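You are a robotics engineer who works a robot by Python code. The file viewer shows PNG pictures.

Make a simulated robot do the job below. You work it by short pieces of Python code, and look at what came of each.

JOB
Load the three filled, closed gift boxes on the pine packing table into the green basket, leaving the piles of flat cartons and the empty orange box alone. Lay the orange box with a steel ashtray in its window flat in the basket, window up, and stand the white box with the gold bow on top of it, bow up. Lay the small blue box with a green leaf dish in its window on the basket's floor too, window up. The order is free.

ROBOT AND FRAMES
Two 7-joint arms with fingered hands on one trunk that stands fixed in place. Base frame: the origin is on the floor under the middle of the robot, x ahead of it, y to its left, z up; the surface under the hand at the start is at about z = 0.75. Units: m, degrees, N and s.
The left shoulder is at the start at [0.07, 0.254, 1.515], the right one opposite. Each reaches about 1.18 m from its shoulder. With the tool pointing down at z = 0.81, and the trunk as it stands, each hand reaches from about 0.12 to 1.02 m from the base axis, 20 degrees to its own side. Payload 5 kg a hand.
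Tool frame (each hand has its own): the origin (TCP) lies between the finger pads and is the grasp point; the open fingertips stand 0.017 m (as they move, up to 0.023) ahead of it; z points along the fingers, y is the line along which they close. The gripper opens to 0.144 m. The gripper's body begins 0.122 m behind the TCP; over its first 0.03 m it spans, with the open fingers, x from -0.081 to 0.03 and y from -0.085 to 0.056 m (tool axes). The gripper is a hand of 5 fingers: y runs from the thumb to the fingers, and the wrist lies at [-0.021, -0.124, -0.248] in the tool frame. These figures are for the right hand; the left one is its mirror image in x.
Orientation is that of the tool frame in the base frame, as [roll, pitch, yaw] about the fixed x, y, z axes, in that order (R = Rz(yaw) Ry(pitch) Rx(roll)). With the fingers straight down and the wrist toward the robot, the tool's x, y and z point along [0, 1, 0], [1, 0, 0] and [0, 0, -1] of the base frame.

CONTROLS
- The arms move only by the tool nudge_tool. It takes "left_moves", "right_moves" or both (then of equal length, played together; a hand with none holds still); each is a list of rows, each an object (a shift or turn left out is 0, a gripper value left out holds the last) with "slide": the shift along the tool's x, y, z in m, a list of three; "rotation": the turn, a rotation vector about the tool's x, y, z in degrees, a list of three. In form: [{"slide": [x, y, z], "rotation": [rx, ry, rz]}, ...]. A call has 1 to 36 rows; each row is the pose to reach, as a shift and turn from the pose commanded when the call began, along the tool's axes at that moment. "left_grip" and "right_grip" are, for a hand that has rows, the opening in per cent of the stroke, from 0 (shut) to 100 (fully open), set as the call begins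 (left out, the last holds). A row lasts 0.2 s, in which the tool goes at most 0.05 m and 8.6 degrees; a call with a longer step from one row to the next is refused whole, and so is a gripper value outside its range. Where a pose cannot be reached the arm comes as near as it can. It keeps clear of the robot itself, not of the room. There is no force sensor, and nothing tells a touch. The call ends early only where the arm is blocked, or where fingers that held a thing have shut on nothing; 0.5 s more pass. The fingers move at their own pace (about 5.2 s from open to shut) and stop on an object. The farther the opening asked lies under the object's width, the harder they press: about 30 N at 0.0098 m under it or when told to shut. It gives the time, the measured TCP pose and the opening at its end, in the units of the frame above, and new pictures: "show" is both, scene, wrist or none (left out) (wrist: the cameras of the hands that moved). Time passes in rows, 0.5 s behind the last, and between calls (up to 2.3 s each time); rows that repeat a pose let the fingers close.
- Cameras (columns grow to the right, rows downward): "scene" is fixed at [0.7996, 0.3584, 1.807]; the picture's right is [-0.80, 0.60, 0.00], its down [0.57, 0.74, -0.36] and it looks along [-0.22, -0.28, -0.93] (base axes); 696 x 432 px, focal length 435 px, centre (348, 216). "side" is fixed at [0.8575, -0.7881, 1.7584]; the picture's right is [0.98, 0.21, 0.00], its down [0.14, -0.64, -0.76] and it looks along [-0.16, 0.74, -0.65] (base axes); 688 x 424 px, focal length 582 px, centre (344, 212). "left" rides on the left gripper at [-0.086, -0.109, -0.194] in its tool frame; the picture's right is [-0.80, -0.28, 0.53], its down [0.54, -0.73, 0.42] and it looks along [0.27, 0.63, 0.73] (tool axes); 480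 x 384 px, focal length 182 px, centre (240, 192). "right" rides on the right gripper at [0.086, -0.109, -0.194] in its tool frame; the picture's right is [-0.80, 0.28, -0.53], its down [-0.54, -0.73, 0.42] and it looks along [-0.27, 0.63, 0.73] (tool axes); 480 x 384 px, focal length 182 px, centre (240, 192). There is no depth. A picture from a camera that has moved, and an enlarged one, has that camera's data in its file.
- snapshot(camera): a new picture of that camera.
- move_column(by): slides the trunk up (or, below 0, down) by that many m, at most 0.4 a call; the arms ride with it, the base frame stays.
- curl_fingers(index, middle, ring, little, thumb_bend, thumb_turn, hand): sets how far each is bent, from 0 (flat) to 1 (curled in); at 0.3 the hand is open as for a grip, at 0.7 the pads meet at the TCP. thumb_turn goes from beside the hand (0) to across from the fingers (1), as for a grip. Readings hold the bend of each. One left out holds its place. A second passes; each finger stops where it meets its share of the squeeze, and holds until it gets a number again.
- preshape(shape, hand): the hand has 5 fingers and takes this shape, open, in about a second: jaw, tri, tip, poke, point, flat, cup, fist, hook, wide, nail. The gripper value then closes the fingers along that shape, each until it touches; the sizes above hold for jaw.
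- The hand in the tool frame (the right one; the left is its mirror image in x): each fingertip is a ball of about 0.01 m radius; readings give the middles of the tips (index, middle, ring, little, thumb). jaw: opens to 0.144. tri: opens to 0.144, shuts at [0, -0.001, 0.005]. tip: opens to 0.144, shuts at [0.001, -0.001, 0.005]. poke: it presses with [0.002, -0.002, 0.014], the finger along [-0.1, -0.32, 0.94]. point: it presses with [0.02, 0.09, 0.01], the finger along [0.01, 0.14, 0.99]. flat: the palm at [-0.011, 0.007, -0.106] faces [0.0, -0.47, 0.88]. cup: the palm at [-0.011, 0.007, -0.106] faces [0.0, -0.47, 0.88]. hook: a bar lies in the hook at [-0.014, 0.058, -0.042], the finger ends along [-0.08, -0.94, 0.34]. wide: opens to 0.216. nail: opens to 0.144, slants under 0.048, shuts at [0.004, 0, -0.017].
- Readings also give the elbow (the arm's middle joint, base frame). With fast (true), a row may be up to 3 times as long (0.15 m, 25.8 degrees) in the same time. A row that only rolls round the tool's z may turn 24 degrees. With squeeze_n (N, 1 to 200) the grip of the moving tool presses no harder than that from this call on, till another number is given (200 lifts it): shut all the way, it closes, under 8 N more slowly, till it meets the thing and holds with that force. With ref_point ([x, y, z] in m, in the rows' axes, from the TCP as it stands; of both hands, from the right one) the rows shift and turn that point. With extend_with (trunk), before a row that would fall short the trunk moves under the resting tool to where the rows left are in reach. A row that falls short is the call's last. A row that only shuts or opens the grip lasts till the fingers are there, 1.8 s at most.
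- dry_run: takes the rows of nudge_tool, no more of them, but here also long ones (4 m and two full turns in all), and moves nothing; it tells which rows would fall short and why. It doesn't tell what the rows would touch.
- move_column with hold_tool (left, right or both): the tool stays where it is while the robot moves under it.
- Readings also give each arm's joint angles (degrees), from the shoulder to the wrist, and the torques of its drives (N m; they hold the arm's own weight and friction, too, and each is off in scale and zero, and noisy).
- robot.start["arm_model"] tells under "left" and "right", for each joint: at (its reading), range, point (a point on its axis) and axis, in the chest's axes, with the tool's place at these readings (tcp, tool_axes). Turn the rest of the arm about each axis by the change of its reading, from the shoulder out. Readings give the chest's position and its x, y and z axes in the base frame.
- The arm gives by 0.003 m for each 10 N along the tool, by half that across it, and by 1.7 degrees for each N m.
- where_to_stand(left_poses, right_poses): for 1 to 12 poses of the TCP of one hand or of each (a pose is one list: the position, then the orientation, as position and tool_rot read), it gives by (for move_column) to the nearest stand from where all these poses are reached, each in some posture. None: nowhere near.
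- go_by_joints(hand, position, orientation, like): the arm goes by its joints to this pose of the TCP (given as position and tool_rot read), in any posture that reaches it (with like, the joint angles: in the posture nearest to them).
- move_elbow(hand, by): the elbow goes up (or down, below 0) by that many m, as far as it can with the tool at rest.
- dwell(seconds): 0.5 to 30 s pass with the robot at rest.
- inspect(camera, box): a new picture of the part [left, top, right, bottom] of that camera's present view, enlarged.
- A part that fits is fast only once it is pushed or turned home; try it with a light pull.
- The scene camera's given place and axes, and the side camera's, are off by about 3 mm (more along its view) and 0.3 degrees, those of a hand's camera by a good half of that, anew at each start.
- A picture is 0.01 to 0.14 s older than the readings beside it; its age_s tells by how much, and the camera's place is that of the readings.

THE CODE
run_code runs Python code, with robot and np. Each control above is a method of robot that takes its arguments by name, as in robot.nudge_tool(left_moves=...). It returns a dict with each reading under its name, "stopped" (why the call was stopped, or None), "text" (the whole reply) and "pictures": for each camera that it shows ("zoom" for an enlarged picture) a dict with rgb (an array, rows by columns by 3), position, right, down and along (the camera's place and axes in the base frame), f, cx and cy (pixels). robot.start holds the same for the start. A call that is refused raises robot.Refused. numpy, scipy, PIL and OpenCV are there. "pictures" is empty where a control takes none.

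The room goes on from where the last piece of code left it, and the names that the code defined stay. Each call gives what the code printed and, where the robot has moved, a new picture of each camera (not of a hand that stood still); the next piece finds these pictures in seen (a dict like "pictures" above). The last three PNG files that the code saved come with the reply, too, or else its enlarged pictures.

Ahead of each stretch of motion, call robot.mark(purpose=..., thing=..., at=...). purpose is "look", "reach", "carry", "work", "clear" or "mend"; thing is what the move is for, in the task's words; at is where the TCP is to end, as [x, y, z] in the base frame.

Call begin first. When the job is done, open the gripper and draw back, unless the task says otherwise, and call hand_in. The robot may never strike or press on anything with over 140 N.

Request:
begin()

```text
The code runs in /workdir/runs/start0.
t: 0.0
left_position: [0.4553, 0.396, 1.0955]
left_tool_rot: [-179.9, 0.1, 90.0]
left_finger_gap: 0.1435
left_shape: jaw
left_bend: [0.3, 0.3, 0.3, 0.3, 0.3, 0.97]
left_fingertips: [[-0.0093, 0.0808, 0.0054], [0.0158, 0.0819, 0.0056], [0.0397, 0.0829, 0.0001], [0.0615, 0.0802, -0.0263], [-0.0001, -0.0828, 0.0033]]
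left_joint angles: [-25.8, 42.6, 16.7, 144.1, 34.0, -79.8, 25.6]
left_joint torques: [6.36, 16.4, 14.58, 10.81, -0.52, 2.24, -0.05]
left_elbow: [-0.0472, 0.5787, 1.1977]
right_position: [0.8335, -0.0166, 1.1169]
right_tool_rot: [-179.8, 0.1, 90.0]
right_finger_gap: 0.1436
right_shape: jaw
right_bend: [0.3, 0.3, 0.3, 0.3, 0.3, 0.97]
right_fingertips: [[0.0087, 0.0809, 0.0044], [-0.0157, 0.0818, 0.0061], [-0.0387, 0.0826, 0.0], [-0.0614, 0.0792, -0.0264], [0.0, -0.0827, 0.0037]]
right_joint angles: [56.9, 20.1, -61.4, 90.5, 27.0, -83.3, 56.4]
right_joint torques: [38.98, -1.63, 15.68, 9.36, -2.45, 1.01, -0.19]
right_elbow: [0.4551, -0.3859, 1.2826]
trunk travel left (down, up): [-0.613, 0.327]
chest position: [0.0058, 0.0016, 1.5145]
chest axes: [[1.0, 0.0, -0.0043], [0.0, 1.0, -0.0015], [0.0043, 0.0015, 1.0]]
at 0 s; pictures: scene, right, left, side
```

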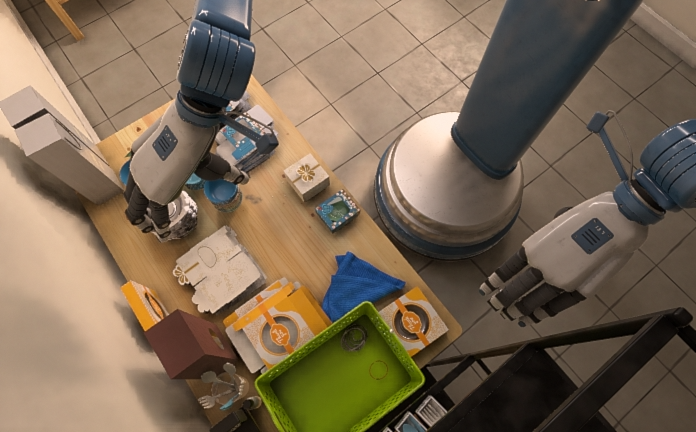

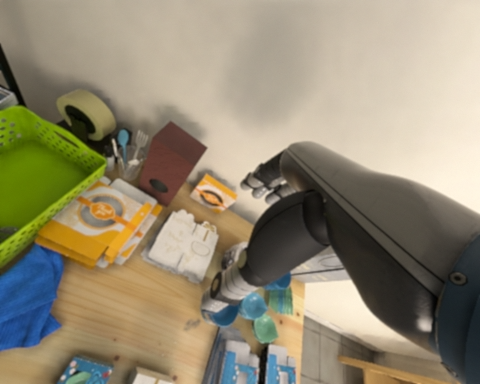

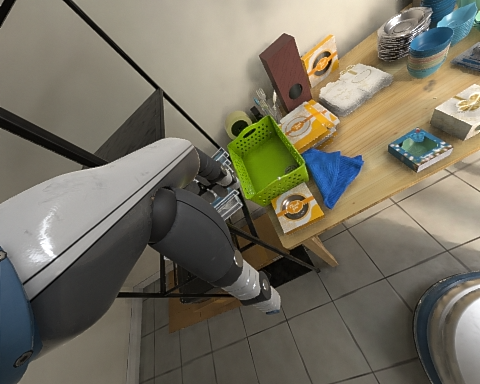

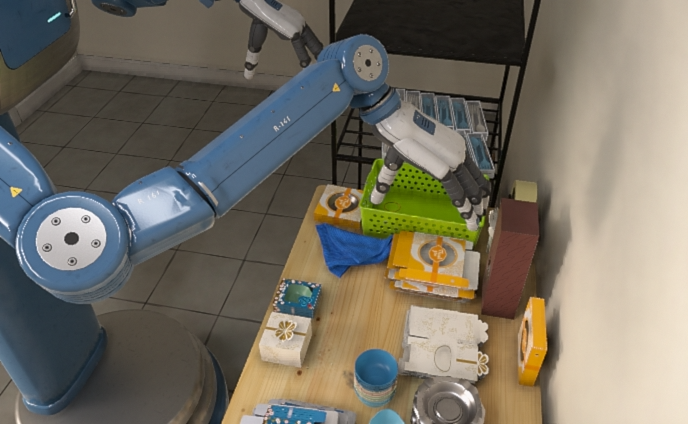

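```python
from PIL import Image
import json
print({k:v for k,v in robot.start.items() if k not in('pictures','text')})
for c,p in robot.start['pictures'].items():
    print(c,{k:v for k,v in p.items() if k!='rgb'})
z1=robot.inspect(camera='scene',box=[240,270,480,432])
z2=robot.inspect(camera='scene',box=[270,140,380,245])
z3=robot.inspect(camera='side',box=[300,140,520,280])
for z in (z1,z2,z3):
    p=z['pictures']['zoom']; print(p['rgb'].shape,{k:v for k,v in p.items() if k!='rgb'})
```

```text
{'stopped': None, 't': 0.0, 'left_position': [0.4553, 0.396, 1.0955], 'left_tool_rot': [-179.9, 0.1, 90.0], 'left_finger_gap': 0.1435, 'left_shape': 'jaw', 'left_bend': [0.3, 0.3, 0.3, 0.3, 0.3, 0.97], 'left_fingertips': [[-0.0093, 0.0808, 0.0054], [0.0158, 0.0819, 0.0056], [0.0397, 0.0829, 0.0001], [0.0615, 0.0802, -0.0263], [-0.0001, -0.0828, 0.0033]], 'left_joint angles': [-25.8, 42.6, 16.7, 144.1, 34.0, -79.8, 25.6], 'left_joint torques': [6.36, 16.4, 14.58, 10.81, -0.52, 2.24, -0.05], 'left_elbow': [-0.0472, 0.5787, 1.1977], 'right_position': [0.8335, -0.0166, 1.1169], 'right_tool_rot': [-179.8, 0.1, 90.0], 'right_finger_gap': 0.1436, 'right_shape': 'jaw', 'right_bend': [0.3, 0.3, 0.3, 0.3, 0.3, 0.97], 'right_fingertips': [[0.0087, 0.0809, 0.0044], [-0.0157, 0.0818, 0.0061], [-0.0387, 0.0826, 0.0], [-0.0614, 0.0792, -0.0264], [0.0, -0.0827, 0.0037]], 'right_joint angles': [56.9, 20.1, -61.4, 90.5, 27.0, -83.3, 56.4], 'right_joint torques': [38.98, -1.63, 15.68, 9.36, -2.45, 1.01, -0.19], 'right_elbow': [0.4551, -0.3859, 1.2826], 'trunk travel left (down, up)': [-0.613, 0.327], 'chest position': [0.0058, 0.0016, 1.5145], 'chest axes': [[1.0, 0.0, -0.0043], [0.0, 1.0, -0.0015], [0.0043, 0.0015, 1.0]], 'arm_model': {'left': {'at': [-25.84, 42.65, 16.71, 144.14, 34.0, -79.78,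 25.59], 'range': [[-66.0, 170.0], [-23.0, 147.0], [-147.0, 147.0], [2.0, 144.0], [-164.0, 164.0], [-115.0, 115.0], [-172.0, 172.0]], 'point': [[0.0635, 0.1694, 0.001], [0.0635, 0.2514, 0.0011], [0.0189, 0.3467, -0.0919], [-0.0518, 0.5764, -0.3172], [0.081, 0.5375, -0.2827], [0.3197, 0.4124, -0.1659], [0.3532, 0.4125, -0.2096]], 'axis': [[0.0, -1.0, -0.0015], [0.9019, 0.0007, -0.4319], [0.3177, -0.6785, 0.6623], [-0.0209, -0.7034, -0.7105], [-0.8128, 0.4258, -0.3976], [-0.3429, -0.9014, -0.2644], [-0.6078, -0.0018, 0.7941]], 'slides': [False, False, False, False, False, False, False], 'tcp': [0.4459, 0.3917, -0.4132], 'tool_axes': [[-0.0001, 1.0, 0.0022], [1.0, 0.0001, 0.0075], [0.0075, 0.0022, -1.0]]}, 'right': {'at': [56.86, 20.11, -61.43, 90.46, 26.99, -83.31, 56.42], 'range': [[-66.0, 170.0], [-23.0, 147.0], [-147.0, 147.0], [2.0, 144.0], [-164.0, 164.0], [-115.0, 115.0], [-172.0, 172.0]], 'point': [[0.0635, -0.174, 0.0004], [0.0635, -0.2561, 0.0003], [0.1742, -0.3042, -0.0714], [0.4506, -0.3876, -0.2302], [0.5485, -0.2852, -0.2145], [0.6975, -0.0422, -0.1432], [0.7309, -0.0421, -0.1868]], 'axis': [[0.0, -1.0, -0.0015], [-0.5431, 0.0013, -0.8397], [0.7885, -0.3431, -0.5105], [0.3389, -0.4504, 0.826], [0.5071, 0.827, 0.2429], [0.6616, -0.554, 0.5053], [0.6077, 0.0014, -0.7942]], 'slides': [False, False, False, False, False, False, False], 'tcp': [0.8236, -0.0205, -0.3904], 'tool_axes': [[0.0001, 1.0, 0.0018], [1.0, -0.0001, 0.0074], [0.0074, 0.0018, -1.0]]}}}
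scene {'position': array([0.7996, 0.3584, 1.807 ]), 'right': array([-0.7965,  0.6047,  0.    ]), 'down': array([ 0.5651,  0.7443, -0.356 ]), 'along': array([-0.2153, -0.2836, -0.9345]), 'f': 434.8, 'cx': 348.0, 'cy': 216.0, 'age_s': 0.035}
right {'position': array([0.7237, 0.0688, 1.3125]), 'right': array([ 0.2847, -0.7956,  0.5346]), 'down': array([-0.7261, -0.5432, -0.4217]), 'along': array([ 0.6259, -0.2681, -0.7324]), 'f': 181.5, 'cx': 240.0, 'cy': 192.0, 'age_s': 0.045}
left {'position': array([0.3468, 0.3091, 1.2904]), 'right': array([-0.2864, -0.7969, -0.5319]), 'down': array([-0.7256,  0.5429, -0.4229]), 'along': array([ 0.6258,  0.2648, -0.7337]), 'f': 181.5, 'cx': 240.0, 'cy': 192.0, 'age_s': 0.029}
side {'position': array([ 0.8575, -0.7881,  1.7584]), 'right': array([0.977 , 0.2132, 0.    ]), 'down': array([ 0.1394, -0.6389, -0.7565]), 'along': array([-0.1613,  0.7391, -0.654 ]), 'f': 582.5, 'cx': 344.0, 'cy': 212.0, 'age_s': 0.029}
(432, 696, 3) {'position': array([0.7996, 0.3584, 1.807 ]), 'right': array([-0.7965,  0.6047,  0.    ]), 'down': array([ 0.5651,  0.7443, -0.356 ]), 'along': array([-0.2153, -0.2836, -0.9345]), 'f': 1159.4, 'cx': 316.0, 'cy': -144.0, 'age_s': 0.035}
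(432, 696, 3) {'position': array([0.7996, 0.3584, 1.807 ]), 'right': array([-0.7965,  0.6047,  0.    ]), 'down': array([ 0.5651,  0.7443, -0.356 ]), 'along': array([-0.2153, -0.2836, -0.9345]), 'f': 1788.8, 'cx': 442.6, 'cy': 312.7, 'age_s': 0.035}
(424, 688, 3) {'position': array([ 0.8575, -0.7881,  1.7584]), 'right': array([0.977 , 0.2132, 0.    ]), 'down': array([ 0.1394, -0.6389, -0.7565]), 'along': array([-0.1613,  0.7391, -0.654 ]), 'f': 1764.0, 'cx': 144.1, 'cy': 218.1, 'age_s': 0.029}
at 0 s; pictures: 002_zoom.png, 003_zoom.png, 004_zoom.png
```

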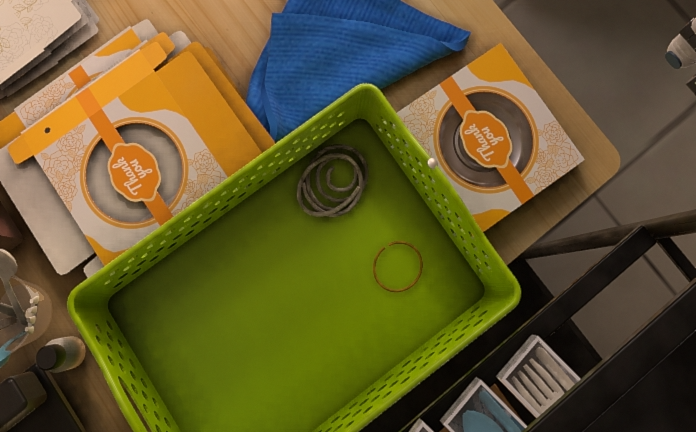

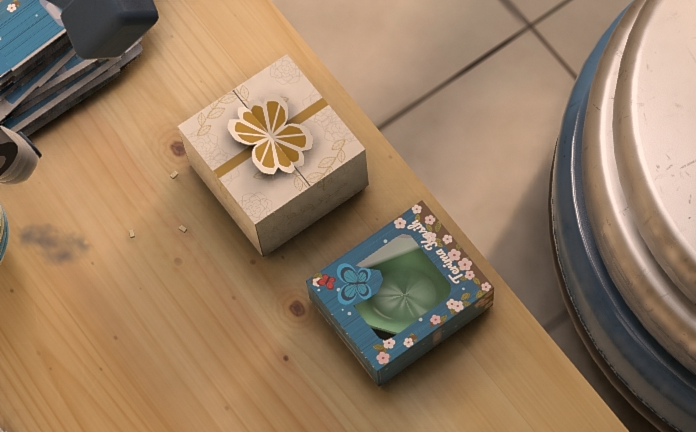

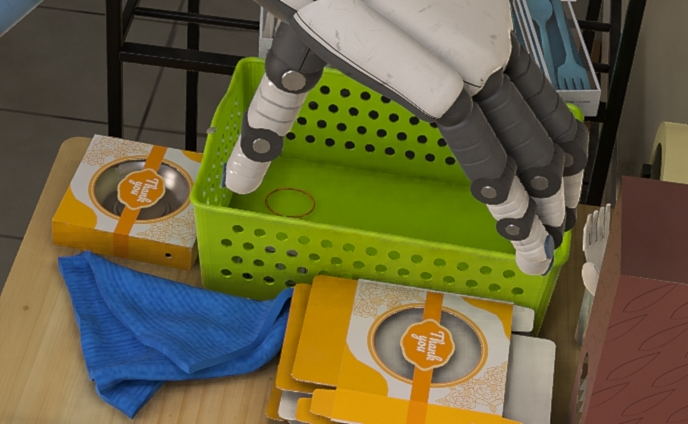

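```python
Z={}
def zoom(name,cam,box):
    z=robot.inspect(camera=cam,box=box); Z[name]=z['pictures']['zoom']; return Z[name]
Z['s_basket']=z1['pictures']['zoom'];Z['s_small']=z2['pictures']['zoom'];Z['d_basket']=z3['pictures']['zoom']
zoom('s_or','scene',[360,280,470,365])
zoom('d_or','side',[305,175,395,240])
zoom('d_small','side',[230,270,360,375])
```

```text
at 0 s; pictures: 005_zoom.png, 006_zoom.png, 007_zoom.png
```

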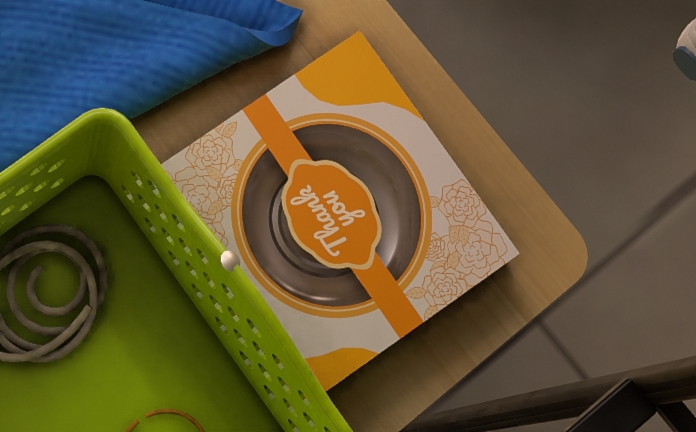

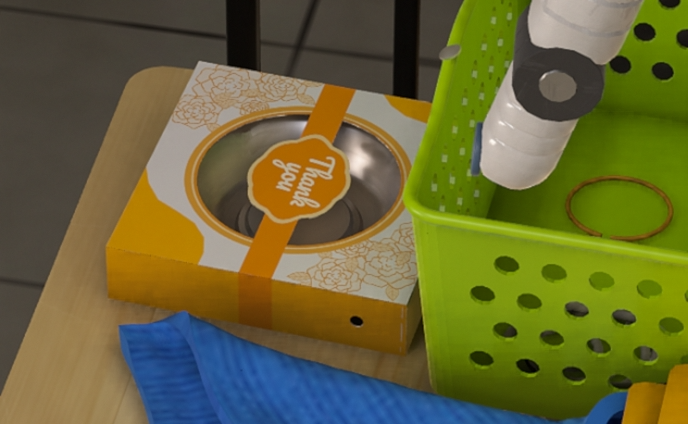

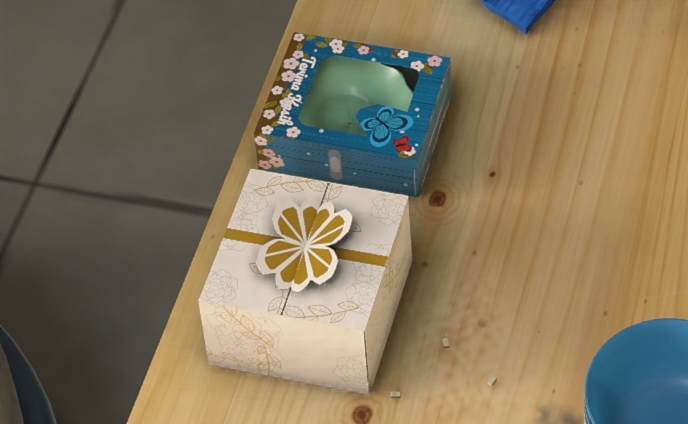

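```python
zoom('l_or','left',[215,105,365,250])
zoom('l_small','left',[370,70,480,185])
zoom('r_basket','right',[0,80,160,300])
```

```text
at 0 s; pictures: 008_zoom.png, 009_zoom.png, 010_zoom.png
```

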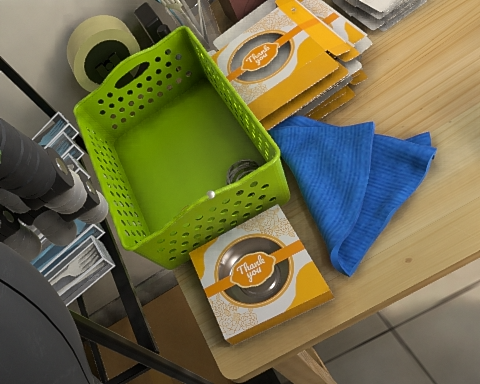

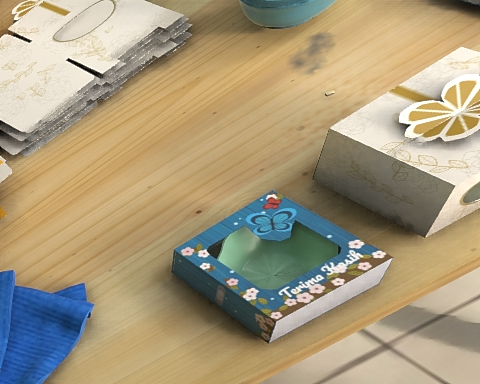

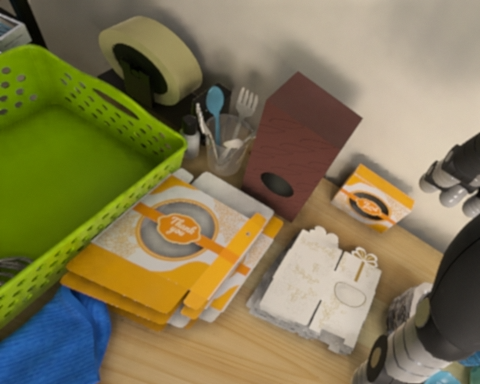

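```python
def ray(p,uv):
    d=np.array(p['along'])+np.array(p['right'])*(uv[0]-p['cx'])/p['f']+np.array(p['down'])*(uv[1]-p['cy'])/p['f']
    return np.array(p['position']),d/np.linalg.norm(d)
def tri(*obs):
    A=np.zeros((3,3));b=np.zeros(3);R=[]
    for n,uv in obs:
        o,d=ray(Z[n] if isinstance(n,str) else n,uv);M=np.eye(3)-np.outer(d,d);A+=M;b+=M@o;R.append((o,M))
    x=np.linalg.solve(A,b)
    return np.round(x,4),[round(float(np.linalg.norm(M@(x-o))),4) for o,M in R]
def onz(n,uv,z):
    o,d=ray(Z[n] if isinstance(n,str) else n,uv);return np.round(o+d*(z-o[2])/d[2],4)
def proj(n,x):
    p=Z[n] if isinstance(n,str) else n
    v=np.array(x)-p['position'];w=v@p['along']
    return np.array([p['cx']+p['f']*(v@p['right'])/w,p['cy']+p['f']*(v@p['down'])/w]).T
print('orange')
print(tri(('s_or',(360,31)),('d_or',(107,244)),('l_or',(331,290))))
print(tri(('s_or',(519,253)),('d_or',(198,61)),('l_or',(225,340))))
print(tri(('d_or',(406,306)),('l_or',(278,204))))
print('bottom',tri(('d_or',(109,298)),('l_or',(333,297))))
print('blue')
for a,b,c in [((421,200),(254,137),(393,256)),((494,288),(294,32),(275,320)),((378,370),(451,58),(173,250)),((306,280),(416,163),(274,191))]:
    print(tri(('s_small',a),('d_small',b),('l_small',c)),tri(('s_small',a),('d_small',b)))
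print('bottom',tri(('s_small',(379,386)),('l_small',(172,272))),tri(('s_small',(493,305)),('l_small',(271,343))))
print('white')
for a,b in [((287,54),(199,301)),((367,150),(250,169)),((256,226),(409,195)),((178,126),(365,331))]:
    print(tri(('s_small',a),('d_small',b)))
print('bottom',tri(('s_small',(262,256)),('l_small',(314,178)),('d_small',(412,258))),tri(('s_small',(369,184)),('l_small',(425,237))))
```

```text
orange
(array([0.5424, 0.29  , 0.7886]), [0.0009, 0.0008, 0.0005])
(array([0.5506, 0.4097, 0.789 ]), [0.0007, 0.0004, 0.0007])
(array([0.6636, 0.2824, 0.7856]), [0.0, 0.0])
bottom (array([0.5442, 0.2912, 0.7604]), [0.0016, 0.0016])
blue
(array([ 0.5325, -0.0179,  0.7873]), [0.0027, 0.0012, 0.0033]) (array([ 0.5311, -0.0191,  0.7872]), [0.0012, 0.0012])
(array([0.5324, 0.057 , 0.7899]), [0.0021, 0.0012, 0.0028]) (array([0.5312, 0.0559, 0.7897]), [0.0008, 0.0008])
(array([0.6208, 0.0573, 0.7889]), [0.003, 0.0012, 0.0025]) (array([0.6203, 0.0558, 0.7898]), [0.0018, 0.0018])
(array([ 0.6206, -0.0173,  0.787 ]), [0.0026, 0.0009, 0.0022]) (array([ 0.6201, -0.0185,  0.7879]), [0.0014, 0.0014])
bottom (array([0.6198, 0.0581, 0.7623]), [0.0019, 0.0019]) (array([0.5312, 0.0578, 0.7626]), [0.0014, 0.0014])
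white
(array([ 0.5439, -0.1423,  0.8104]), [0.0013, 0.0013])
(array([ 0.5432, -0.0579,  0.8099]), [0.0012, 0.0012])
(array([ 0.6275, -0.0573,  0.8104]), [0.0013, 0.0013])
(array([ 0.6275, -0.1419,  0.8104]), [0.0016, 0.0016])
bottom (array([ 0.6279, -0.0576,  0.7592]), [0.0024, 0.0021, 0.0007]) (array([ 0.5444, -0.055 ,  0.7628]), [0.0026, 0.0026])
at 0 s; pictures: none, as the robot has not moved
```

```python
import cv2
print(tri(('s_basket',(368,87)),('d_basket',(195,200)),('l_or',(278,154))))
print(tri(('s_basket',(517,295)),('d_basket',(245,60)),('l_or',(128,247))))
print(tri(('s_basket',(72,300)),('l_or',(185,28)),('r_basket',(185,142))))
print(tri(('d_basket',(580,108)),('l_or',(76,108)),('r_basket',(35,46))))
print('band',tri(('s_basket',(398,266)),('d_basket',(290,203))))
print('ball',tri(('s_or',(229,260)),('d_or',(450,52)),('l_or',(211,194))))
print('floor corner',tri(('s_basket',(108,300)),('l_or',(204,78))))
def ortho(n,z,x0,x1,y0,y1,s=1500,grid=0.05):
    p=Z[n] if isinstance(n,str) else n
    # image up = +x, image left = +y
    xs=np.arange(x1,x0,-1/s);ys=np.arange(y1,y0,-1/s)
    X,Y=np.meshgrid(xs,ys,indexing='ij')
    P=np.stack([X,Y,np.full_like(X,z)],-1).reshape(-1,3)
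    uv=proj(p,P).reshape(len(xs),len(ys),2).astype(np.float32)
    im=cv2.remap(np.ascontiguousarray(p['rgb']),uv[...,0]-0.5,uv[...,1]-0.5,cv2.INTER_CUBIC)
    ov=im.copy()
    for x in np.arange(np.ceil(x0/grid)*grid,x1,grid):
        r=int(round((x1-x)*s));cv2.line(ov,(0,r),(im.shape[1],r),(255,255,255),1);cv2.putText(im,'%.2f'%x,(2,r-2),0,0.4,(255,0,0),1);cv2.putText(ov,'%.2f'%x,(2,r-2),0,0.4,(255,0,0),1)
    for y in np.arange(np.ceil(y0/grid)*grid,y1,grid):
        c=int(round((y1-y)*s));cv2.line(ov,(c,0),(c,im.shape[0]),(255,255,255),1);cv2.putText(im,'%.2f'%y,(c+2,12),0,0.4,(255,0,0),1);cv2.putText(ov,'%.2f'%y,(c+2,12),0,0.4,(255,0,0),1)
    return cv2.addWeighted(im,0.7,ov,0.3,0)
for c in ('scene','side','left','right'): Z[c+'0']=robot.start['pictures'][c]
Image.fromarray(ortho('s_basket',0.76,0.48,1.02,0.15,0.55)).save('o1.png')
Image.fromarray(ortho('s_basket',0.86,0.48,1.02,0.15,0.55)).save('o2.png')
Image.fromarray(ortho('l_or',0.86,0.48,1.02,0.15,0.55)).save('o3.png')
```

```text
(array([0.6696, 0.2567, 0.8597]), [0.0005, 0.0009, 0.0005])
(array([0.6763, 0.4494, 0.8602]), [0.0003, 0.0011, 0.0011])
(array([0.9525, 0.2464, 0.8541]), [0.0027, 0.002, 0.0044])
(array([0.9636, 0.4417, 0.855 ]), [0.0049, 0.0034, 0.0039])
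band (array([0.7307, 0.3805, 0.7657]), [0.0016, 0.0016])
ball (array([0.6675, 0.3357, 0.8688]), [0.001, 0.0012, 0.0008])
floor corner (array([0.9395, 0.2568, 0.7664]), [0.0024, 0.0024])
at 0 s; pictures: o1.png, o2.png, o3.png
```

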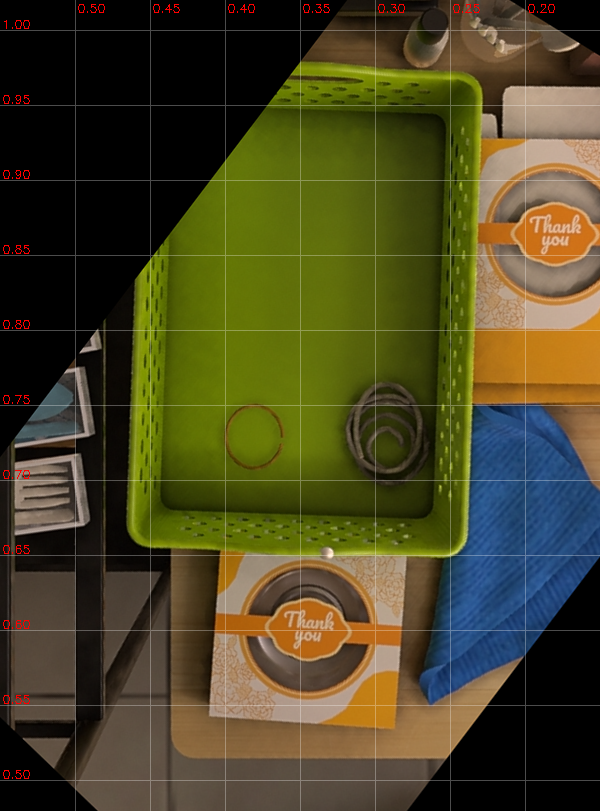

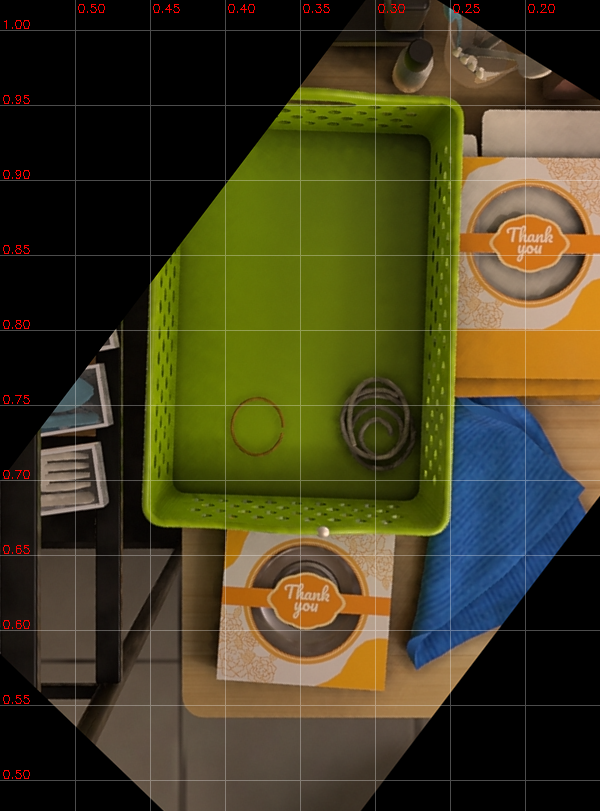

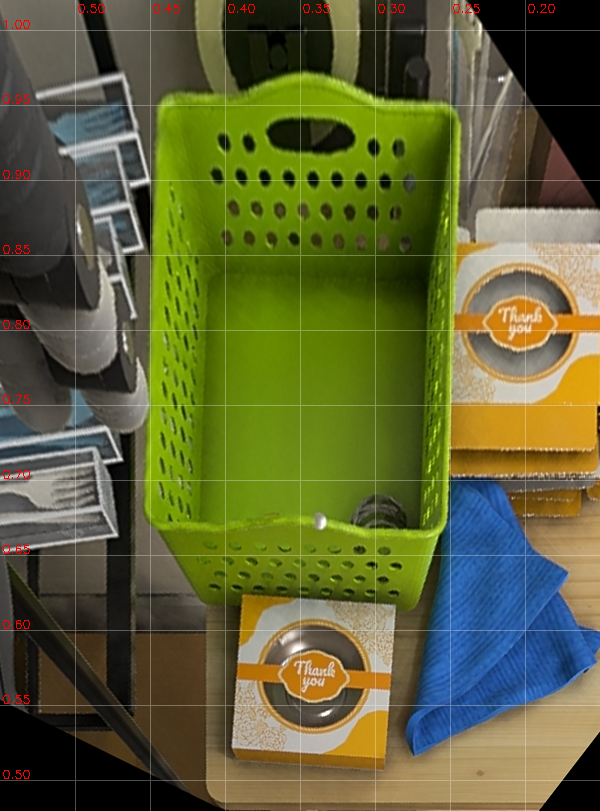

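```python
zoom('s_shelf','scene',[400,260,696,432])
zoom('d_shelf','side',[290,0,600,230])
zoom('d_hand','side',[330,70,530,240])
```

```text
at 0 s; pictures: 011_zoom.png, 012_zoom.png, 013_zoom.png
```

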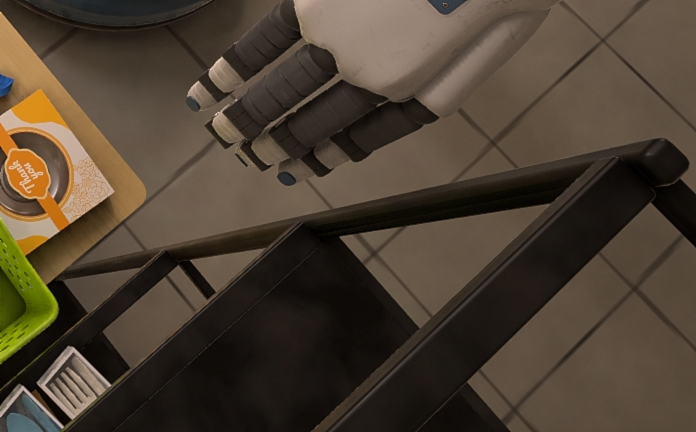

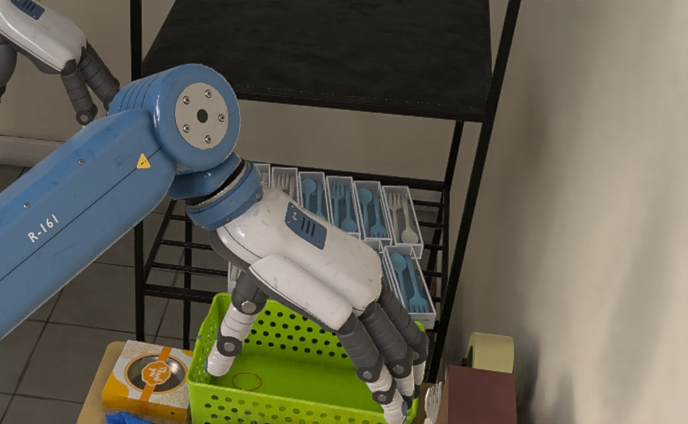

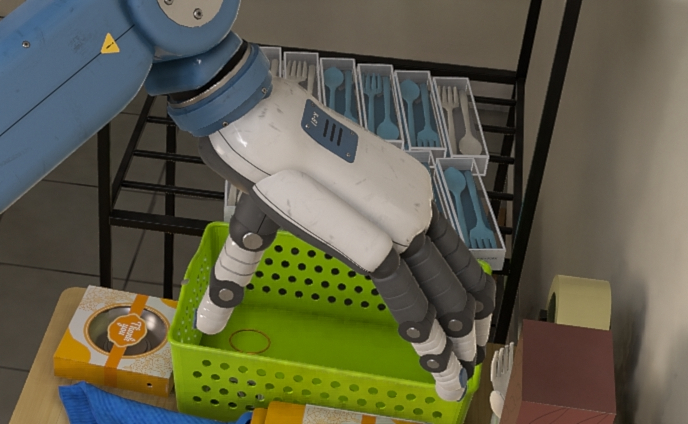

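```python
zoom('s_lhand','scene',[460,100,696,340])
zoom('s_rhand','scene',[100,80,300,250])
zoom('l_all','left',[0,0,300,340])
```

```text
at 0 s; pictures: 014_zoom.png, 015_zoom.png, 016_zoom.png
```

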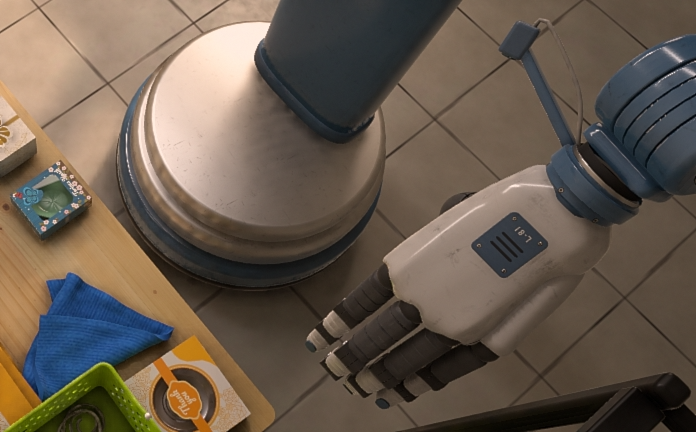

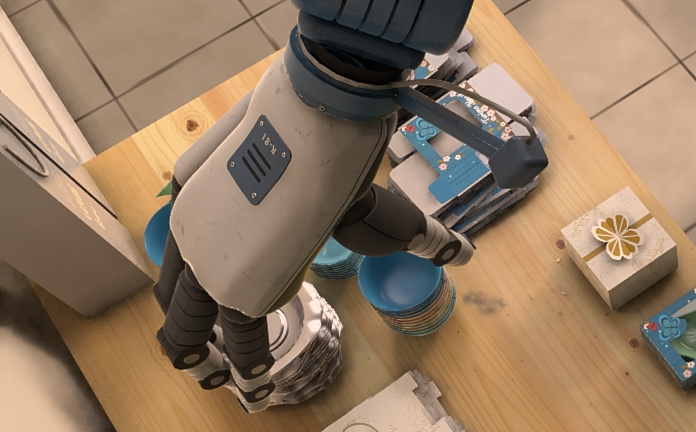

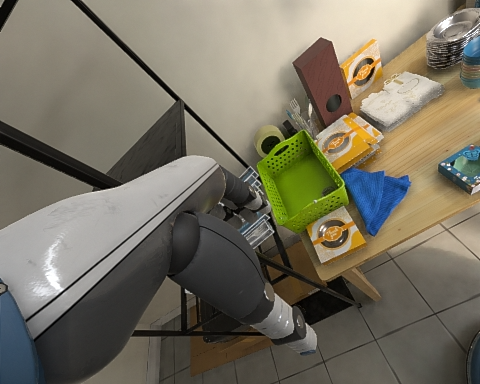

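```python
from scipy.spatial.transform import Rotation as Rot, Slerp
from scipy.optimize import least_squares
print('shelf far corner',tri(('d_shelf',(486,113)),('l_all',(182,99))))
# near post: vertical line through rays
def vline(obs):
    A=[];b=[]
    for n,uv in obs:
        o,d=ray(Z[n],uv);nn=np.array([-d[1],d[0]]);nn/=np.linalg.norm(nn);A.append(nn);b.append(nn@o[:2])
    x=np.linalg.lstsq(np.array(A),np.array(b),rcond=None)[0];return x,np.array(A)@x-b
print('post',vline([('s_shelf',(100,267)),('s_shelf',(400,211)),('s_shelf',(660,160)),('d_shelf',(135,20)),('d_shelf',(139,300))]))
for z in (1.0,1.1,1.2): print(z,onz('s_shelf',(302,222),z))
print('maroon top',tri(('d_hand',(527,320)),('r_basket',(298,72))),tri(('d_hand',(527,320)),('r_basket',(262,101))))
# hand profile (right hand) : rays to planes y=const
def ony(n,uv,y):
    o,d=ray(Z[n],uv);return o+d*(y-o[1])/d[1]
Pr=np.array(robot.start['right_position'])
def Rm(rpy): return Rot.from_euler('xyz',rpy,degrees=True).as_matrix()
Rr=Rm(robot.start['right_tool_rot'])
for nm,uv,tx in [('thumb tip',(211,322),0),('thumb ip',(225,294),-0.012),('thumb mcp',(253,241),-0.014),('little tip',(451,387),-0.061),('little dip',(431,362),-0.072),('little pip',(414,332),-0.074),('little mcp',(385,268),-0.07),('ring pip',(455,326),-0.051),('ring mcp',(415,245),-0.04),('mid mcp',(435,225),-0.016)]:
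    print(nm,np.round(Rr.T@(ony('d_hand',uv,Pr[1]+tx)-Pr),3))
AM=robot.start['arm_model']
def fk(h,q,chest=None,axes=None):
    m=AM[h];R=np.eye(3);t=np.zeros(3);pts=[]
    for i in range(7):
        p=np.array(m['point'][i]);a=np.array(m['axis'][i]);a=a/np.linalg.norm(a)
        pts.append(R@p+t)
        Ri=Rot.from_rotvec(a*np.radians(q[i]-m['at'][i])).as_matrix()
        t=t+R@(p-Ri@p);R=R@Ri
    c=np.array(robot.start['chest position'] if chest is None else chest);C=np.array(robot.start['chest axes']).T
    return c+C@(R@np.array(m['tcp'])+t),C@R@np.array(m['tool_axes']).T,[c+C@p for p in pts]
for h in('left','right'):
    p,R,pts=fk(h,AM[h]['at']);print(h,p.round(4),Rot.from_matrix(R).as_euler('xyz',degrees=True).round(1),np.round(pts,3))
```

```text
shelf far corner (array([0.9892, 0.4763, 1.1537]), [0.0064, 0.0064])
post (array([0.5513378, 0.4825825]), array([-2.20980369e-03,  1.10288657e-03,  1.12925592e-03, -4.38659540e-05,
        9.12153931e-06]))
1.0 [0.5033 0.5016 1.    ]
1.1 [0.54   0.4839 1.1   ]
1.2 [0.5767 0.4661 1.2   ]
maroon top (array([0.9824, 0.144 , 1.0448]), [0.0151, 0.0151]) (array([0.9772, 0.1735, 1.0022]), [0.0033, 0.0033])
thumb tip [ 0.    -0.086  0.001]
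thumb ip [-0.012 -0.076 -0.035]
thumb mcp [-0.014 -0.06  -0.083]
little tip [-0.061  0.077 -0.024]
little dip [-0.072  0.062 -0.051]
little pip [-0.074  0.048 -0.075]
little mcp [-0.07   0.026 -0.117]
ring pip [-0.051  0.073 -0.065]
ring mcp [-0.04   0.041 -0.115]
mid mcp [-0.016  0.052 -0.114]
left [0.4499 0.3927 1.0988] [179.8  -0.   90. ] [[ 0.069  0.171  1.515]
 [ 0.069  0.253  1.515]
 [ 0.024  0.348  1.422]
 [-0.047  0.578  1.197]
 [ 0.086  0.539  1.231]
 [ 0.325  0.414  1.347]
 [ 0.358  0.414  1.303]]
right [ 0.8277 -0.0195  1.1206] [179.8  -0.   90. ] [[ 0.069 -0.172  1.515]
 [ 0.069 -0.254  1.515]
 [ 0.18  -0.303  1.443]
 [ 0.455 -0.386  1.283]
 [ 0.553 -0.284  1.298]
 [ 0.703 -0.041  1.368]
 [ 0.736 -0.041  1.325]]
at 0 s; pictures: none, as the robot has not moved
```

```python
zoom('s_coil','scene',[325,315,425,390])
zoom('l_coil','left',[265,145,325,193])
zoom('r_coil','right',[0,205,60,265])
```

```text
at 0 s; pictures: 017_zoom.png, 018_zoom.png, 019_zoom.png
```

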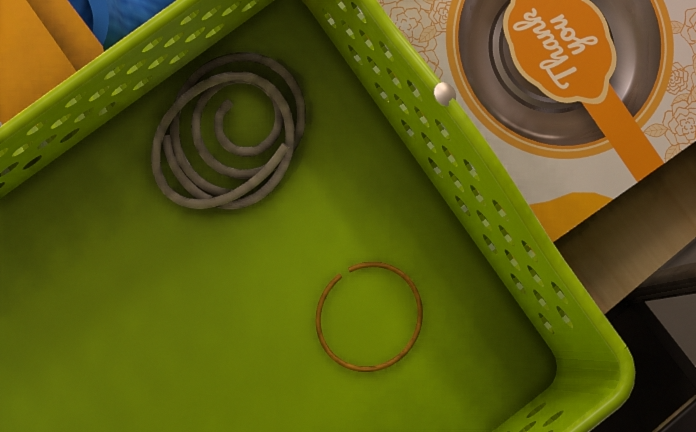

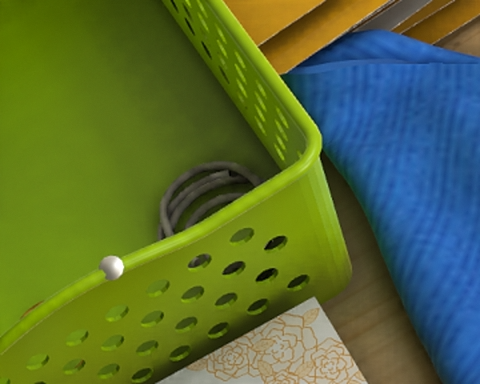

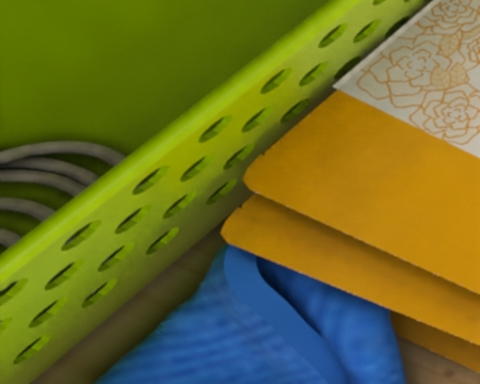

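```python
def tips(st,h):
    return np.array(st[h+'_position'])+np.array(st[h+'_fingertips'])@Rm(st[h+'_tool_rot']).T
def draw(n,pts=(),rad=0.01,polys=(),fn=None,scale=1):
    p=Z[n] if isinstance(n,str) else n
    im=cv2.resize(np.ascontiguousarray(p['rgb']),None,fx=scale,fy=scale,interpolation=cv2.INTER_CUBIC)
    for x in pts:
        uv=proj(p,x)*scale-0.5;r=p['f']*rad/((x-p['position'])@p['along'])*scale
        if r>0: cv2.circle(im,tuple(int(v*16) for v in uv),int(r*16),(255,0,0),1,cv2.LINE_AA,4)
    for P in polys:
        uv=proj(p,np.array(P))*scale-0.5;cv2.polylines(im,[(uv*16).astype(np.int32)],True,(255,0,255),1,cv2.LINE_AA,4)
    if fn: Image.fromarray(im).save(fn)
    return im
st=robot.start
draw('d_hand',tips(st,'right'),fn='a.png');draw('s_shelf',tips(st,'left'),fn='b.png');draw('s_rhand',tips(st,'right'),fn='c.png')
def ik(h,p,R,q0,dz=0,w=0.0003):
    m=AM[h];rg=np.array(m['range']);c=np.array(robot.start['chest position'])+[0,0,dz]
    q0=np.clip(q0,rg[:,0]+.01,rg[:,1]-.01)
    def f(q):
        pp,RR,_=fk(h,q,c);return np.r_[(pp-p)*10,Rot.from_matrix(RR@R.T).as_rotvec()*3,w*(q-q0)]
    s=least_squares(f,q0,bounds=(rg[:,0],rg[:,1]));pp,RR,pts=fk(h,s.x,c)
    return s.x,np.linalg.norm(s.fun[:6]),pts
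def Ry(yaw): return Rm([180,0,yaw])
q=np.array(AM['left']['at'])
for p,yaw in [((0.5,0.37,1.02),120),((0.56,0.35,0.95),150),((0.612,0.346,0.9),176),((0.612,0.346,0.78),176),((0.612,0.346,0.92),176),((0.72,0.33,0.92),130),((0.843,0.33,0.92),88),((0.843,0.33,0.785),88),((0.843,0.33,0.92),88),((0.7,0.1,0.92),90),((0.5855,-0.11,0.9),90),((0.5855,-0.11,0.79),90)]:
    q,e,pts=ik('left',np.array(p),Ry(yaw),q);print(p,yaw,q.round(0),round(e,4),pts[3].round(2),pts[5].round(2))
for dz in(-0.15,-0.2,-0.25,-0.3):
  q=np.array(AM['right']['at'])
  for p,yaw in [((0.7,0,0.95),135),((0.565,0.019,0.9),180),((0.565,0.019,0.78),180),((0.65,0.2,0.92),180),((0.718,0.36,0.92),178),((0.718,0.36,0.785),178)]:
    q,e,pts=ik('right',np.array(p),Ry(yaw),q,dz);print(dz,p,yaw,q.round(0),round(e,4),pts[3].round(2),pts[5].round(2))
```

```text
(0.5, 0.37, 1.02) 120 [-13.  26.  -1. 136.   0. -92.  44.] 0.0002 [0.01 0.46 1.1 ] [0.38 0.33 1.27]
(0.56, 0.35, 0.95) 150 [  -3.   13.   -9.  119.  -23. -100.   64.] 0.0001 [0.08 0.35 1.06] [0.48 0.25 1.2 ]
(0.612, 0.346, 0.9) 176 [   7.    4.   -7.  100.  -34. -106.   83.] 0.0001 [0.16 0.28 1.06] [0.58 0.22 1.15]
(0.612, 0.346, 0.78) 176 [  6.   3.  -7.  86. -33. -93.  91.] 0.0 [0.15 0.27 1.05] [0.58 0.22 1.03]
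(0.612, 0.346, 0.92) 176 [   8.    4.   -7.  102.  -34. -108.   81.] 0.0 [0.17 0.28 1.06] [0.58 0.22 1.17]
(0.72, 0.33, 0.92) 130 [ 12.  15. -13.  98. -12. -84.  53.] 0.0001 [0.2  0.37 1.08] [0.61 0.27 1.17]
(0.843, 0.33, 0.92) 88 [ 26.  22. -17.  78.  21. -62.  10.] 0.0002 [0.29 0.42 1.14] [0.72 0.36 1.17]
(0.843, 0.33, 0.785) 88 [ 26.  18. -19.  60.  21. -45.   6.] 0.0001 [0.3  0.39 1.13] [0.72 0.36 1.03]
(0.843, 0.33, 0.92) 88 [ 26.  22. -17.  78.  21. -62.  10.] 0.0001 [0.29 0.42 1.14] [0.72 0.36 1.17]
(0.7, 0.1, 0.92) 90 [ 13.  10. -26. 101.  -3. -75.  28.] 0.0001 [0.2  0.32 1.07] [0.58 0.12 1.17]
(0.5855, -0.11, 0.9) 90 [  6.  -4. -42.  99. -23. -79.  41.] 0.0001 [0.15 0.2  1.06] [ 0.46 -0.09  1.15]
(0.5855, -0.11, 0.79) 90 [  5.  -3. -42.  86. -25. -66.  47.] 0.0 [0.14 0.2  1.05] [ 0.46 -0.09  1.04]
-0.15 (0.7, 0, 0.95) 135 [ 53.  32. -64. 105.  49. -67.  20.] 0.0001 [ 0.41 -0.47  1.13] [ 0.63 -0.1   1.2 ]
-0.15 (0.565, 0.019, 0.9) 180 [ 49.  34. -67. 109.  73. -64. -26.] 0.0002 [ 0.39 -0.49  1.11] [ 0.59 -0.11  1.15]
-0.15 (0.565, 0.019, 0.78) 180 [ 42.  32. -71. 100.  70. -56. -35.] 0.0 [ 0.36 -0.47  1.07] [ 0.59 -0.11  1.03]
-0.15 (0.65, 0.2, 0.92) 180 [ 57.  10. -69.  84.  72. -65. -27.] 0.0001 [ 0.47 -0.3   1.12] [0.67 0.08 1.17]
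-0.15 (0.718, 0.36, 0.92) 178 [ 63. -14. -69.  49.  73. -61. -36.] 0.0002 [ 0.47 -0.11  1.18] [0.73 0.24 1.17]
-0.15 (0.718, 0.36, 0.785) 178 [ 57. -21. -68.  28.  76. -52. -53.] 0.0003 [ 0.43 -0.06  1.15] [0.73 0.24 1.03]
-0.2 (0.7, 0, 0.95) 135 [ 55.  31. -61. 107.  51. -71.  20.] 0.0001 [ 0.42 -0.47  1.09] [ 0.63 -0.1   1.2 ]
-0.2 (0.565, 0.019, 0.9) 180 [ 50.  33. -63. 112.  75. -69. -24.] 0.0002 [ 0.39 -0.49  1.07] [ 0.59 -0.11  1.15]
-0.2 (0.565, 0.019, 0.78) 180 [ 43.  32. -67. 104.  70. -61. -32.] 0.0 [ 0.36 -0.48  1.02] [ 0.59 -0.11  1.03]
-0.2 (0.65, 0.2, 0.92) 180 [ 59.  10. -66.  87.  72. -69. -24.] 0.0001 [ 0.48 -0.3   1.09] [0.67 0.08 1.17]
-0.2 (0.718, 0.36, 0.92) 178 [ 66. -13. -66.  52.  73. -64. -33.] 0.0002 [ 0.48 -0.12  1.14] [0.73 0.24 1.17]
-0.2 (0.718, 0.36, 0.785) 178 [ 59. -17. -68.  39.  73. -56. -45.] 0.0001 [ 0.45 -0.08  1.1 ] [0.73 0.24 1.03]
-0.25 (0.7, 0, 0.95) 135 [ 58.  30. -58. 109.  54. -76.  21.] 0.0001 [ 0.43 -0.47  1.06] [ 0.63 -0.1   1.2 ]
-0.25 (0.565, 0.019, 0.9) 180 [ 52.  32. -59. 114.  77. -74. -21.] 0.0001 [ 0.4  -0.48  1.03] [ 0.59 -0.11  1.15]
-0.25 (0.565, 0.019, 0.78) 180 [ 45.  32. -64. 108.  71. -66. -29.] 0.0 [ 0.37 -0.48  0.98] [ 0.59 -0.11  1.03]
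-0.25 (0.65, 0.2, 0.92) 180 [ 61.   9. -63.  89.  73. -74. -22.] 0.0001 [ 0.48 -0.3   1.05] [0.67 0.08 1.17]
-0.25 (0.718, 0.36, 0.92) 178 [ 68. -13. -64.  55.  72. -68. -31.] 0.0002 [ 0.49 -0.12  1.11] [0.73 0.24 1.17]
-0.25 (0.718, 0.36, 0.785) 178 [ 61. -15. -67.  45.  71. -60. -40.] 0.0001 [ 0.46 -0.1   1.06] [0.73 0.24 1.03]
-0.3 (0.7, 0, 0.95) 135 [ 61.  29. -55. 109.  57. -81.  21.] 0.0001 [ 0.45 -0.46  1.03] [ 0.63 -0.1   1.2 ]
-0.3 (0.565, 0.019, 0.9) 180 [ 54.  31. -55. 115.  79. -79. -19.] 0.0001 [ 0.42 -0.47  0.99] [ 0.59 -0.11  1.15]
-0.3 (0.565, 0.019, 0.78) 180 [ 46.  32. -60. 111.  72. -71. -26.] 0.0 [ 0.38 -0.48  0.94] [ 0.59 -0.11  1.03]
-0.3 (0.65, 0.2, 0.92) 180 [ 63.   8. -60.  90.  74. -78. -20.] 0.0001 [ 0.49 -0.29  1.02] [0.67 0.08 1.17]
-0.3 (0.718, 0.36, 0.92) 178 [ 71. -13. -62.  56.  72. -71. -29.] 0.0002 [ 0.5  -0.12  1.08] [0.73 0.24 1.17]
-0.3 (0.718, 0.36, 0.785) 178 [ 63. -14. -65.  50.  70. -63. -36.] 0.0 [ 0.47 -0.11  1.02] [0.73 0.24 1.03]
at 0 s; pictures: a.png, b.png, c.png
```

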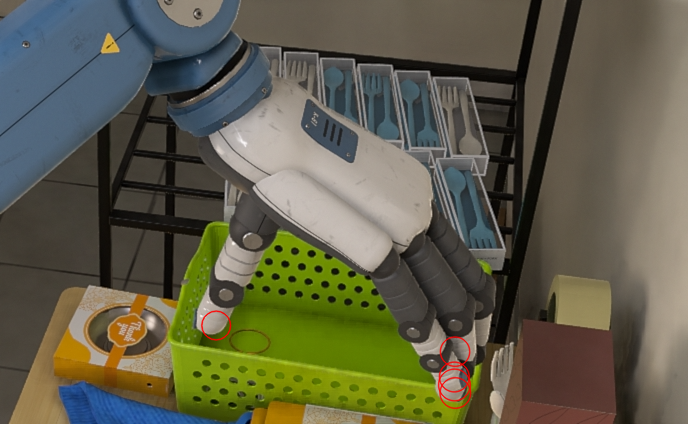

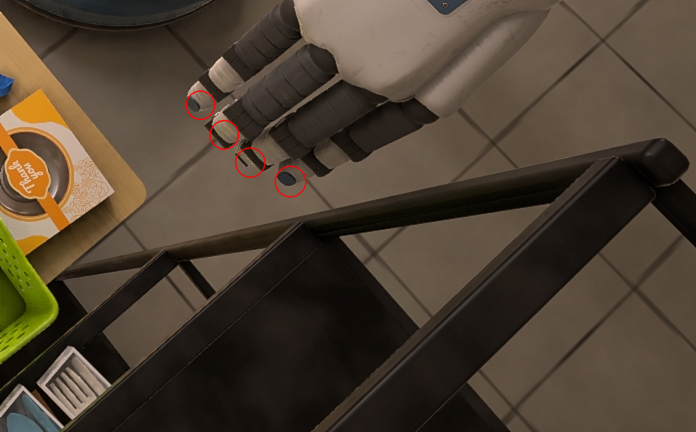

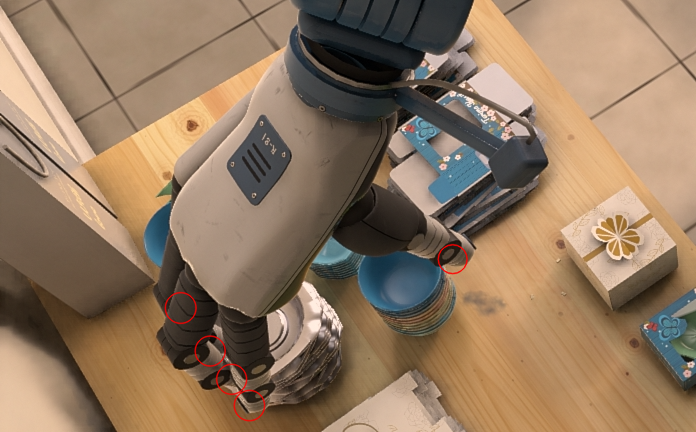

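```python
from scipy.interpolate import PchipInterpolator
S=dict(robot.start)
def pose(h): return np.array(S[h+'_position']),Rm(S[h+'_tool_rot'])
def plan(h,wps,v=0.04,w=7.5,ease=True):
    # wps: list of (pos, R or yaw); smooth path through them
    p0,R0=pose(h);K=[np.zeros(6)]
    for p,R in wps:
        if np.isscalar(R): R=Ry(R)
        K.append(np.r_[np.array(p)-p0,np.degrees(Rot.from_matrix(R0.T@R).as_rotvec())])
    K=np.array(K);d=np.diff(K,axis=0)
    cost=lambda d:np.maximum(np.linalg.norm(d[:,:3],axis=1)/v,np.linalg.norm(d[:,3:],axis=1)/w)
    t=np.r_[0,np.cumsum(cost(d)+1e-6)];f=PchipInterpolator(t,K)
    tt=np.linspace(0,t[-1],600);X=f(tt);s=np.r_[0,np.cumsum(cost(np.diff(X,axis=0)))]
    n=1
    while True:
        prof=np.array([min(1,(i+.7)/2.2,(n-i-.4)/2.4) if ease else 1 for i in range(n)])
        if prof.sum()>=s[-1]: break
        n+=1
    X=f(np.interp(np.cumsum(prof)/prof.sum()*s[-1],s,tt))
    rows=[{'slide':(R0.T@x[:3]).tolist(),'rotation':x[3:].tolist()} for x in X]
    poses=[(p0+x[:3],R0@Rot.from_rotvec(np.radians(x[3:])).as_matrix()) for x in X]
    return rows,poses
def rep(r,h):
    S.update({k:v for k,v in r.items() if k not in('pictures','text')})
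    print('stopped',r['stopped'],'t',r.get('t'))
    for k in('position','tool_rot','finger_gap','bend','fingertips','joint angles','joint torques','elbow'): print(' ',k,r.get(h+'_'+k))
    print('  chest',r.get('chest position'))
def go(h,wps,grip=None,v=0.04,w=7.5,**kw):
    rows,_=plan(h,wps,v,w);a={h+'_moves':rows}
    if grip is not None:a[h+'_grip']=grip
    r=robot.nudge_tool(**a,**kw);rep(r,h);return r
# rough sphere model of the right hand (mirror for left)
HS=np.array([[0.009,0.082,0.005,.01],[-0.016,0.082,0.006,.01],[-0.039,0.083,0,.01],[-0.061,0.08,-0.027,.01],[0,-0.083,0.003,.011],[-0.017,0.091,-0.03,.012],[-0.045,0.088,-0.034,.012],[-0.051,0.073,-0.065,.014],[-0.018,0.08,-0.062,.015],[-0.064,0.062,-0.051,.011],[-0.066,0.048,-0.075,.013],[-0.066,0.026,-0.117,.016],[-0.062,-0.03,-0.14,.02],[0.016,0.045,-0.11,.017],[0,-0.074,-0.035,.014],[0.005,-0.057,-0.083,.02],[-0.021,-0.09,-0.205,.045],[-0.021,-0.124,-0.248,.065],[0.086,-0.115,-0.2,.025]])
def hs(h,p,R):
    H=HS.copy()
    if h=='left':H[:,0]*=-1
    return p+H[:,:3]@R.T,H[:,3]
wp=[((0.475,0.345,1.06),100),((0.57,0.325,0.95),155),((0.612,0.3455,0.845),176.2)]
rows,poses=plan('left',wp)
for p,R in poses:
    c,r=hs('left',p,R);print(p.round(3),'post',round((np.linalg.norm(c[:,:2]-[0.551,0.4826],axis=1)-r).min()-0.012,3),'ymax',round((c[:,1]+r).max(),3))
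print(robot.dry_run(left_moves=rows)['text'])
```

```text
[0.458 0.386 1.09 ] post 0.014 ymax 0.469
[0.466 0.362 1.076] post 0.031 ymax 0.446
[0.478 0.343 1.055] post 0.042 ymax 0.431
[0.491 0.338 1.039] post 0.039 ymax 0.432
[0.503 0.334 1.027] post 0.037 ymax 0.434
[0.514 0.331 1.015] post 0.035 ymax 0.435
[0.526 0.329 1.004] post 0.034 ymax 0.437
[0.538 0.327 0.992] post 0.034 ymax 0.437
[0.55  0.326 0.979] post 0.034 ymax 0.436
[0.562 0.325 0.963] post 0.036 ymax 0.436
[0.575 0.325 0.941] post 0.037 ymax 0.436
[0.588 0.33  0.911] post 0.034 ymax 0.439
[0.601 0.338 0.876] post 0.03 ymax 0.444
[0.609 0.343 0.854] post 0.028 ymax 0.448
[0.612 0.346 0.845] post 0.027 ymax 0.449
every row is in reach
left fingertips at the last pose, as now bent (base frame): [[0.625, 0.424, 0.842], [0.601, 0.427, 0.841], [0.578, 0.429, 0.847], [0.555, 0.428, 0.873], [0.606, 0.261, 0.844]]
at 0 s; pictures: scene, side
```

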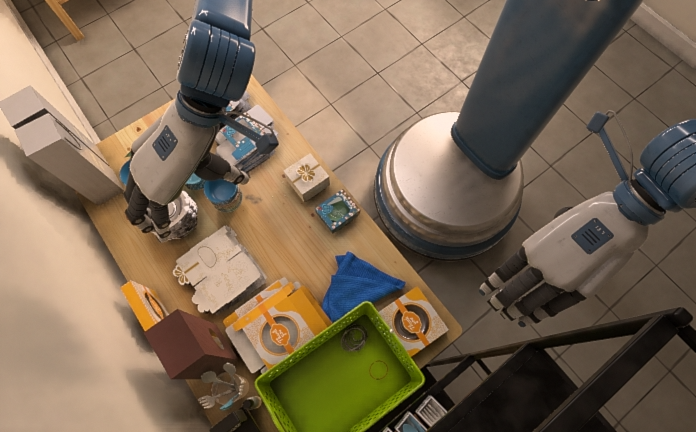

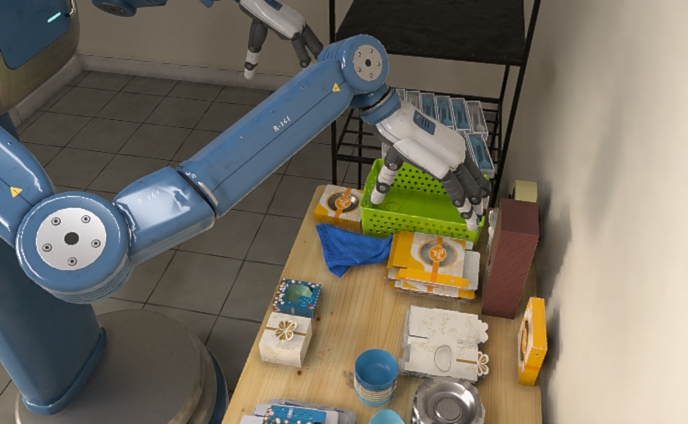

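```python
robot.mark(purpose='reach',thing='orange box with the steel ashtray',at=[0.612,0.3455,0.784])
r=go('left',wp,grip=96)
zoom('l1','left',[120,130,420,384]);zoom('d1','side',[280,100,460,260])
```

```text
stopped None t 3.5
  position [0.611, 0.3442, 0.8446]
  tool_rot [179.9, 0.2, 176.3]
  finger_gap 0.1336
  bend [0.32, 0.32, 0.32, 0.32, 0.34, 0.97]
  fingertips [[-0.0093, 0.0789, 0.0046], [0.0162, 0.0788, 0.0062], [0.0393, 0.0788, 0.0007], [0.0605, 0.0785, -0.0252], [-0.0005, -0.0805, 0.003]]
  joint angles [5.3, 3.3, -7.2, 95.6, -33.8, -100.3, 87.1]
  joint torques [23.64, -0.14, 2.52, 14.81, -2.12, 0.19, 0.0]
  elbow [0.148, 0.2748, 1.0533]
  chest [0.0085, 0.001, 1.5145]
at 4 s; pictures: scene, left, side, 023_zoom.png, 024_zoom.png
```

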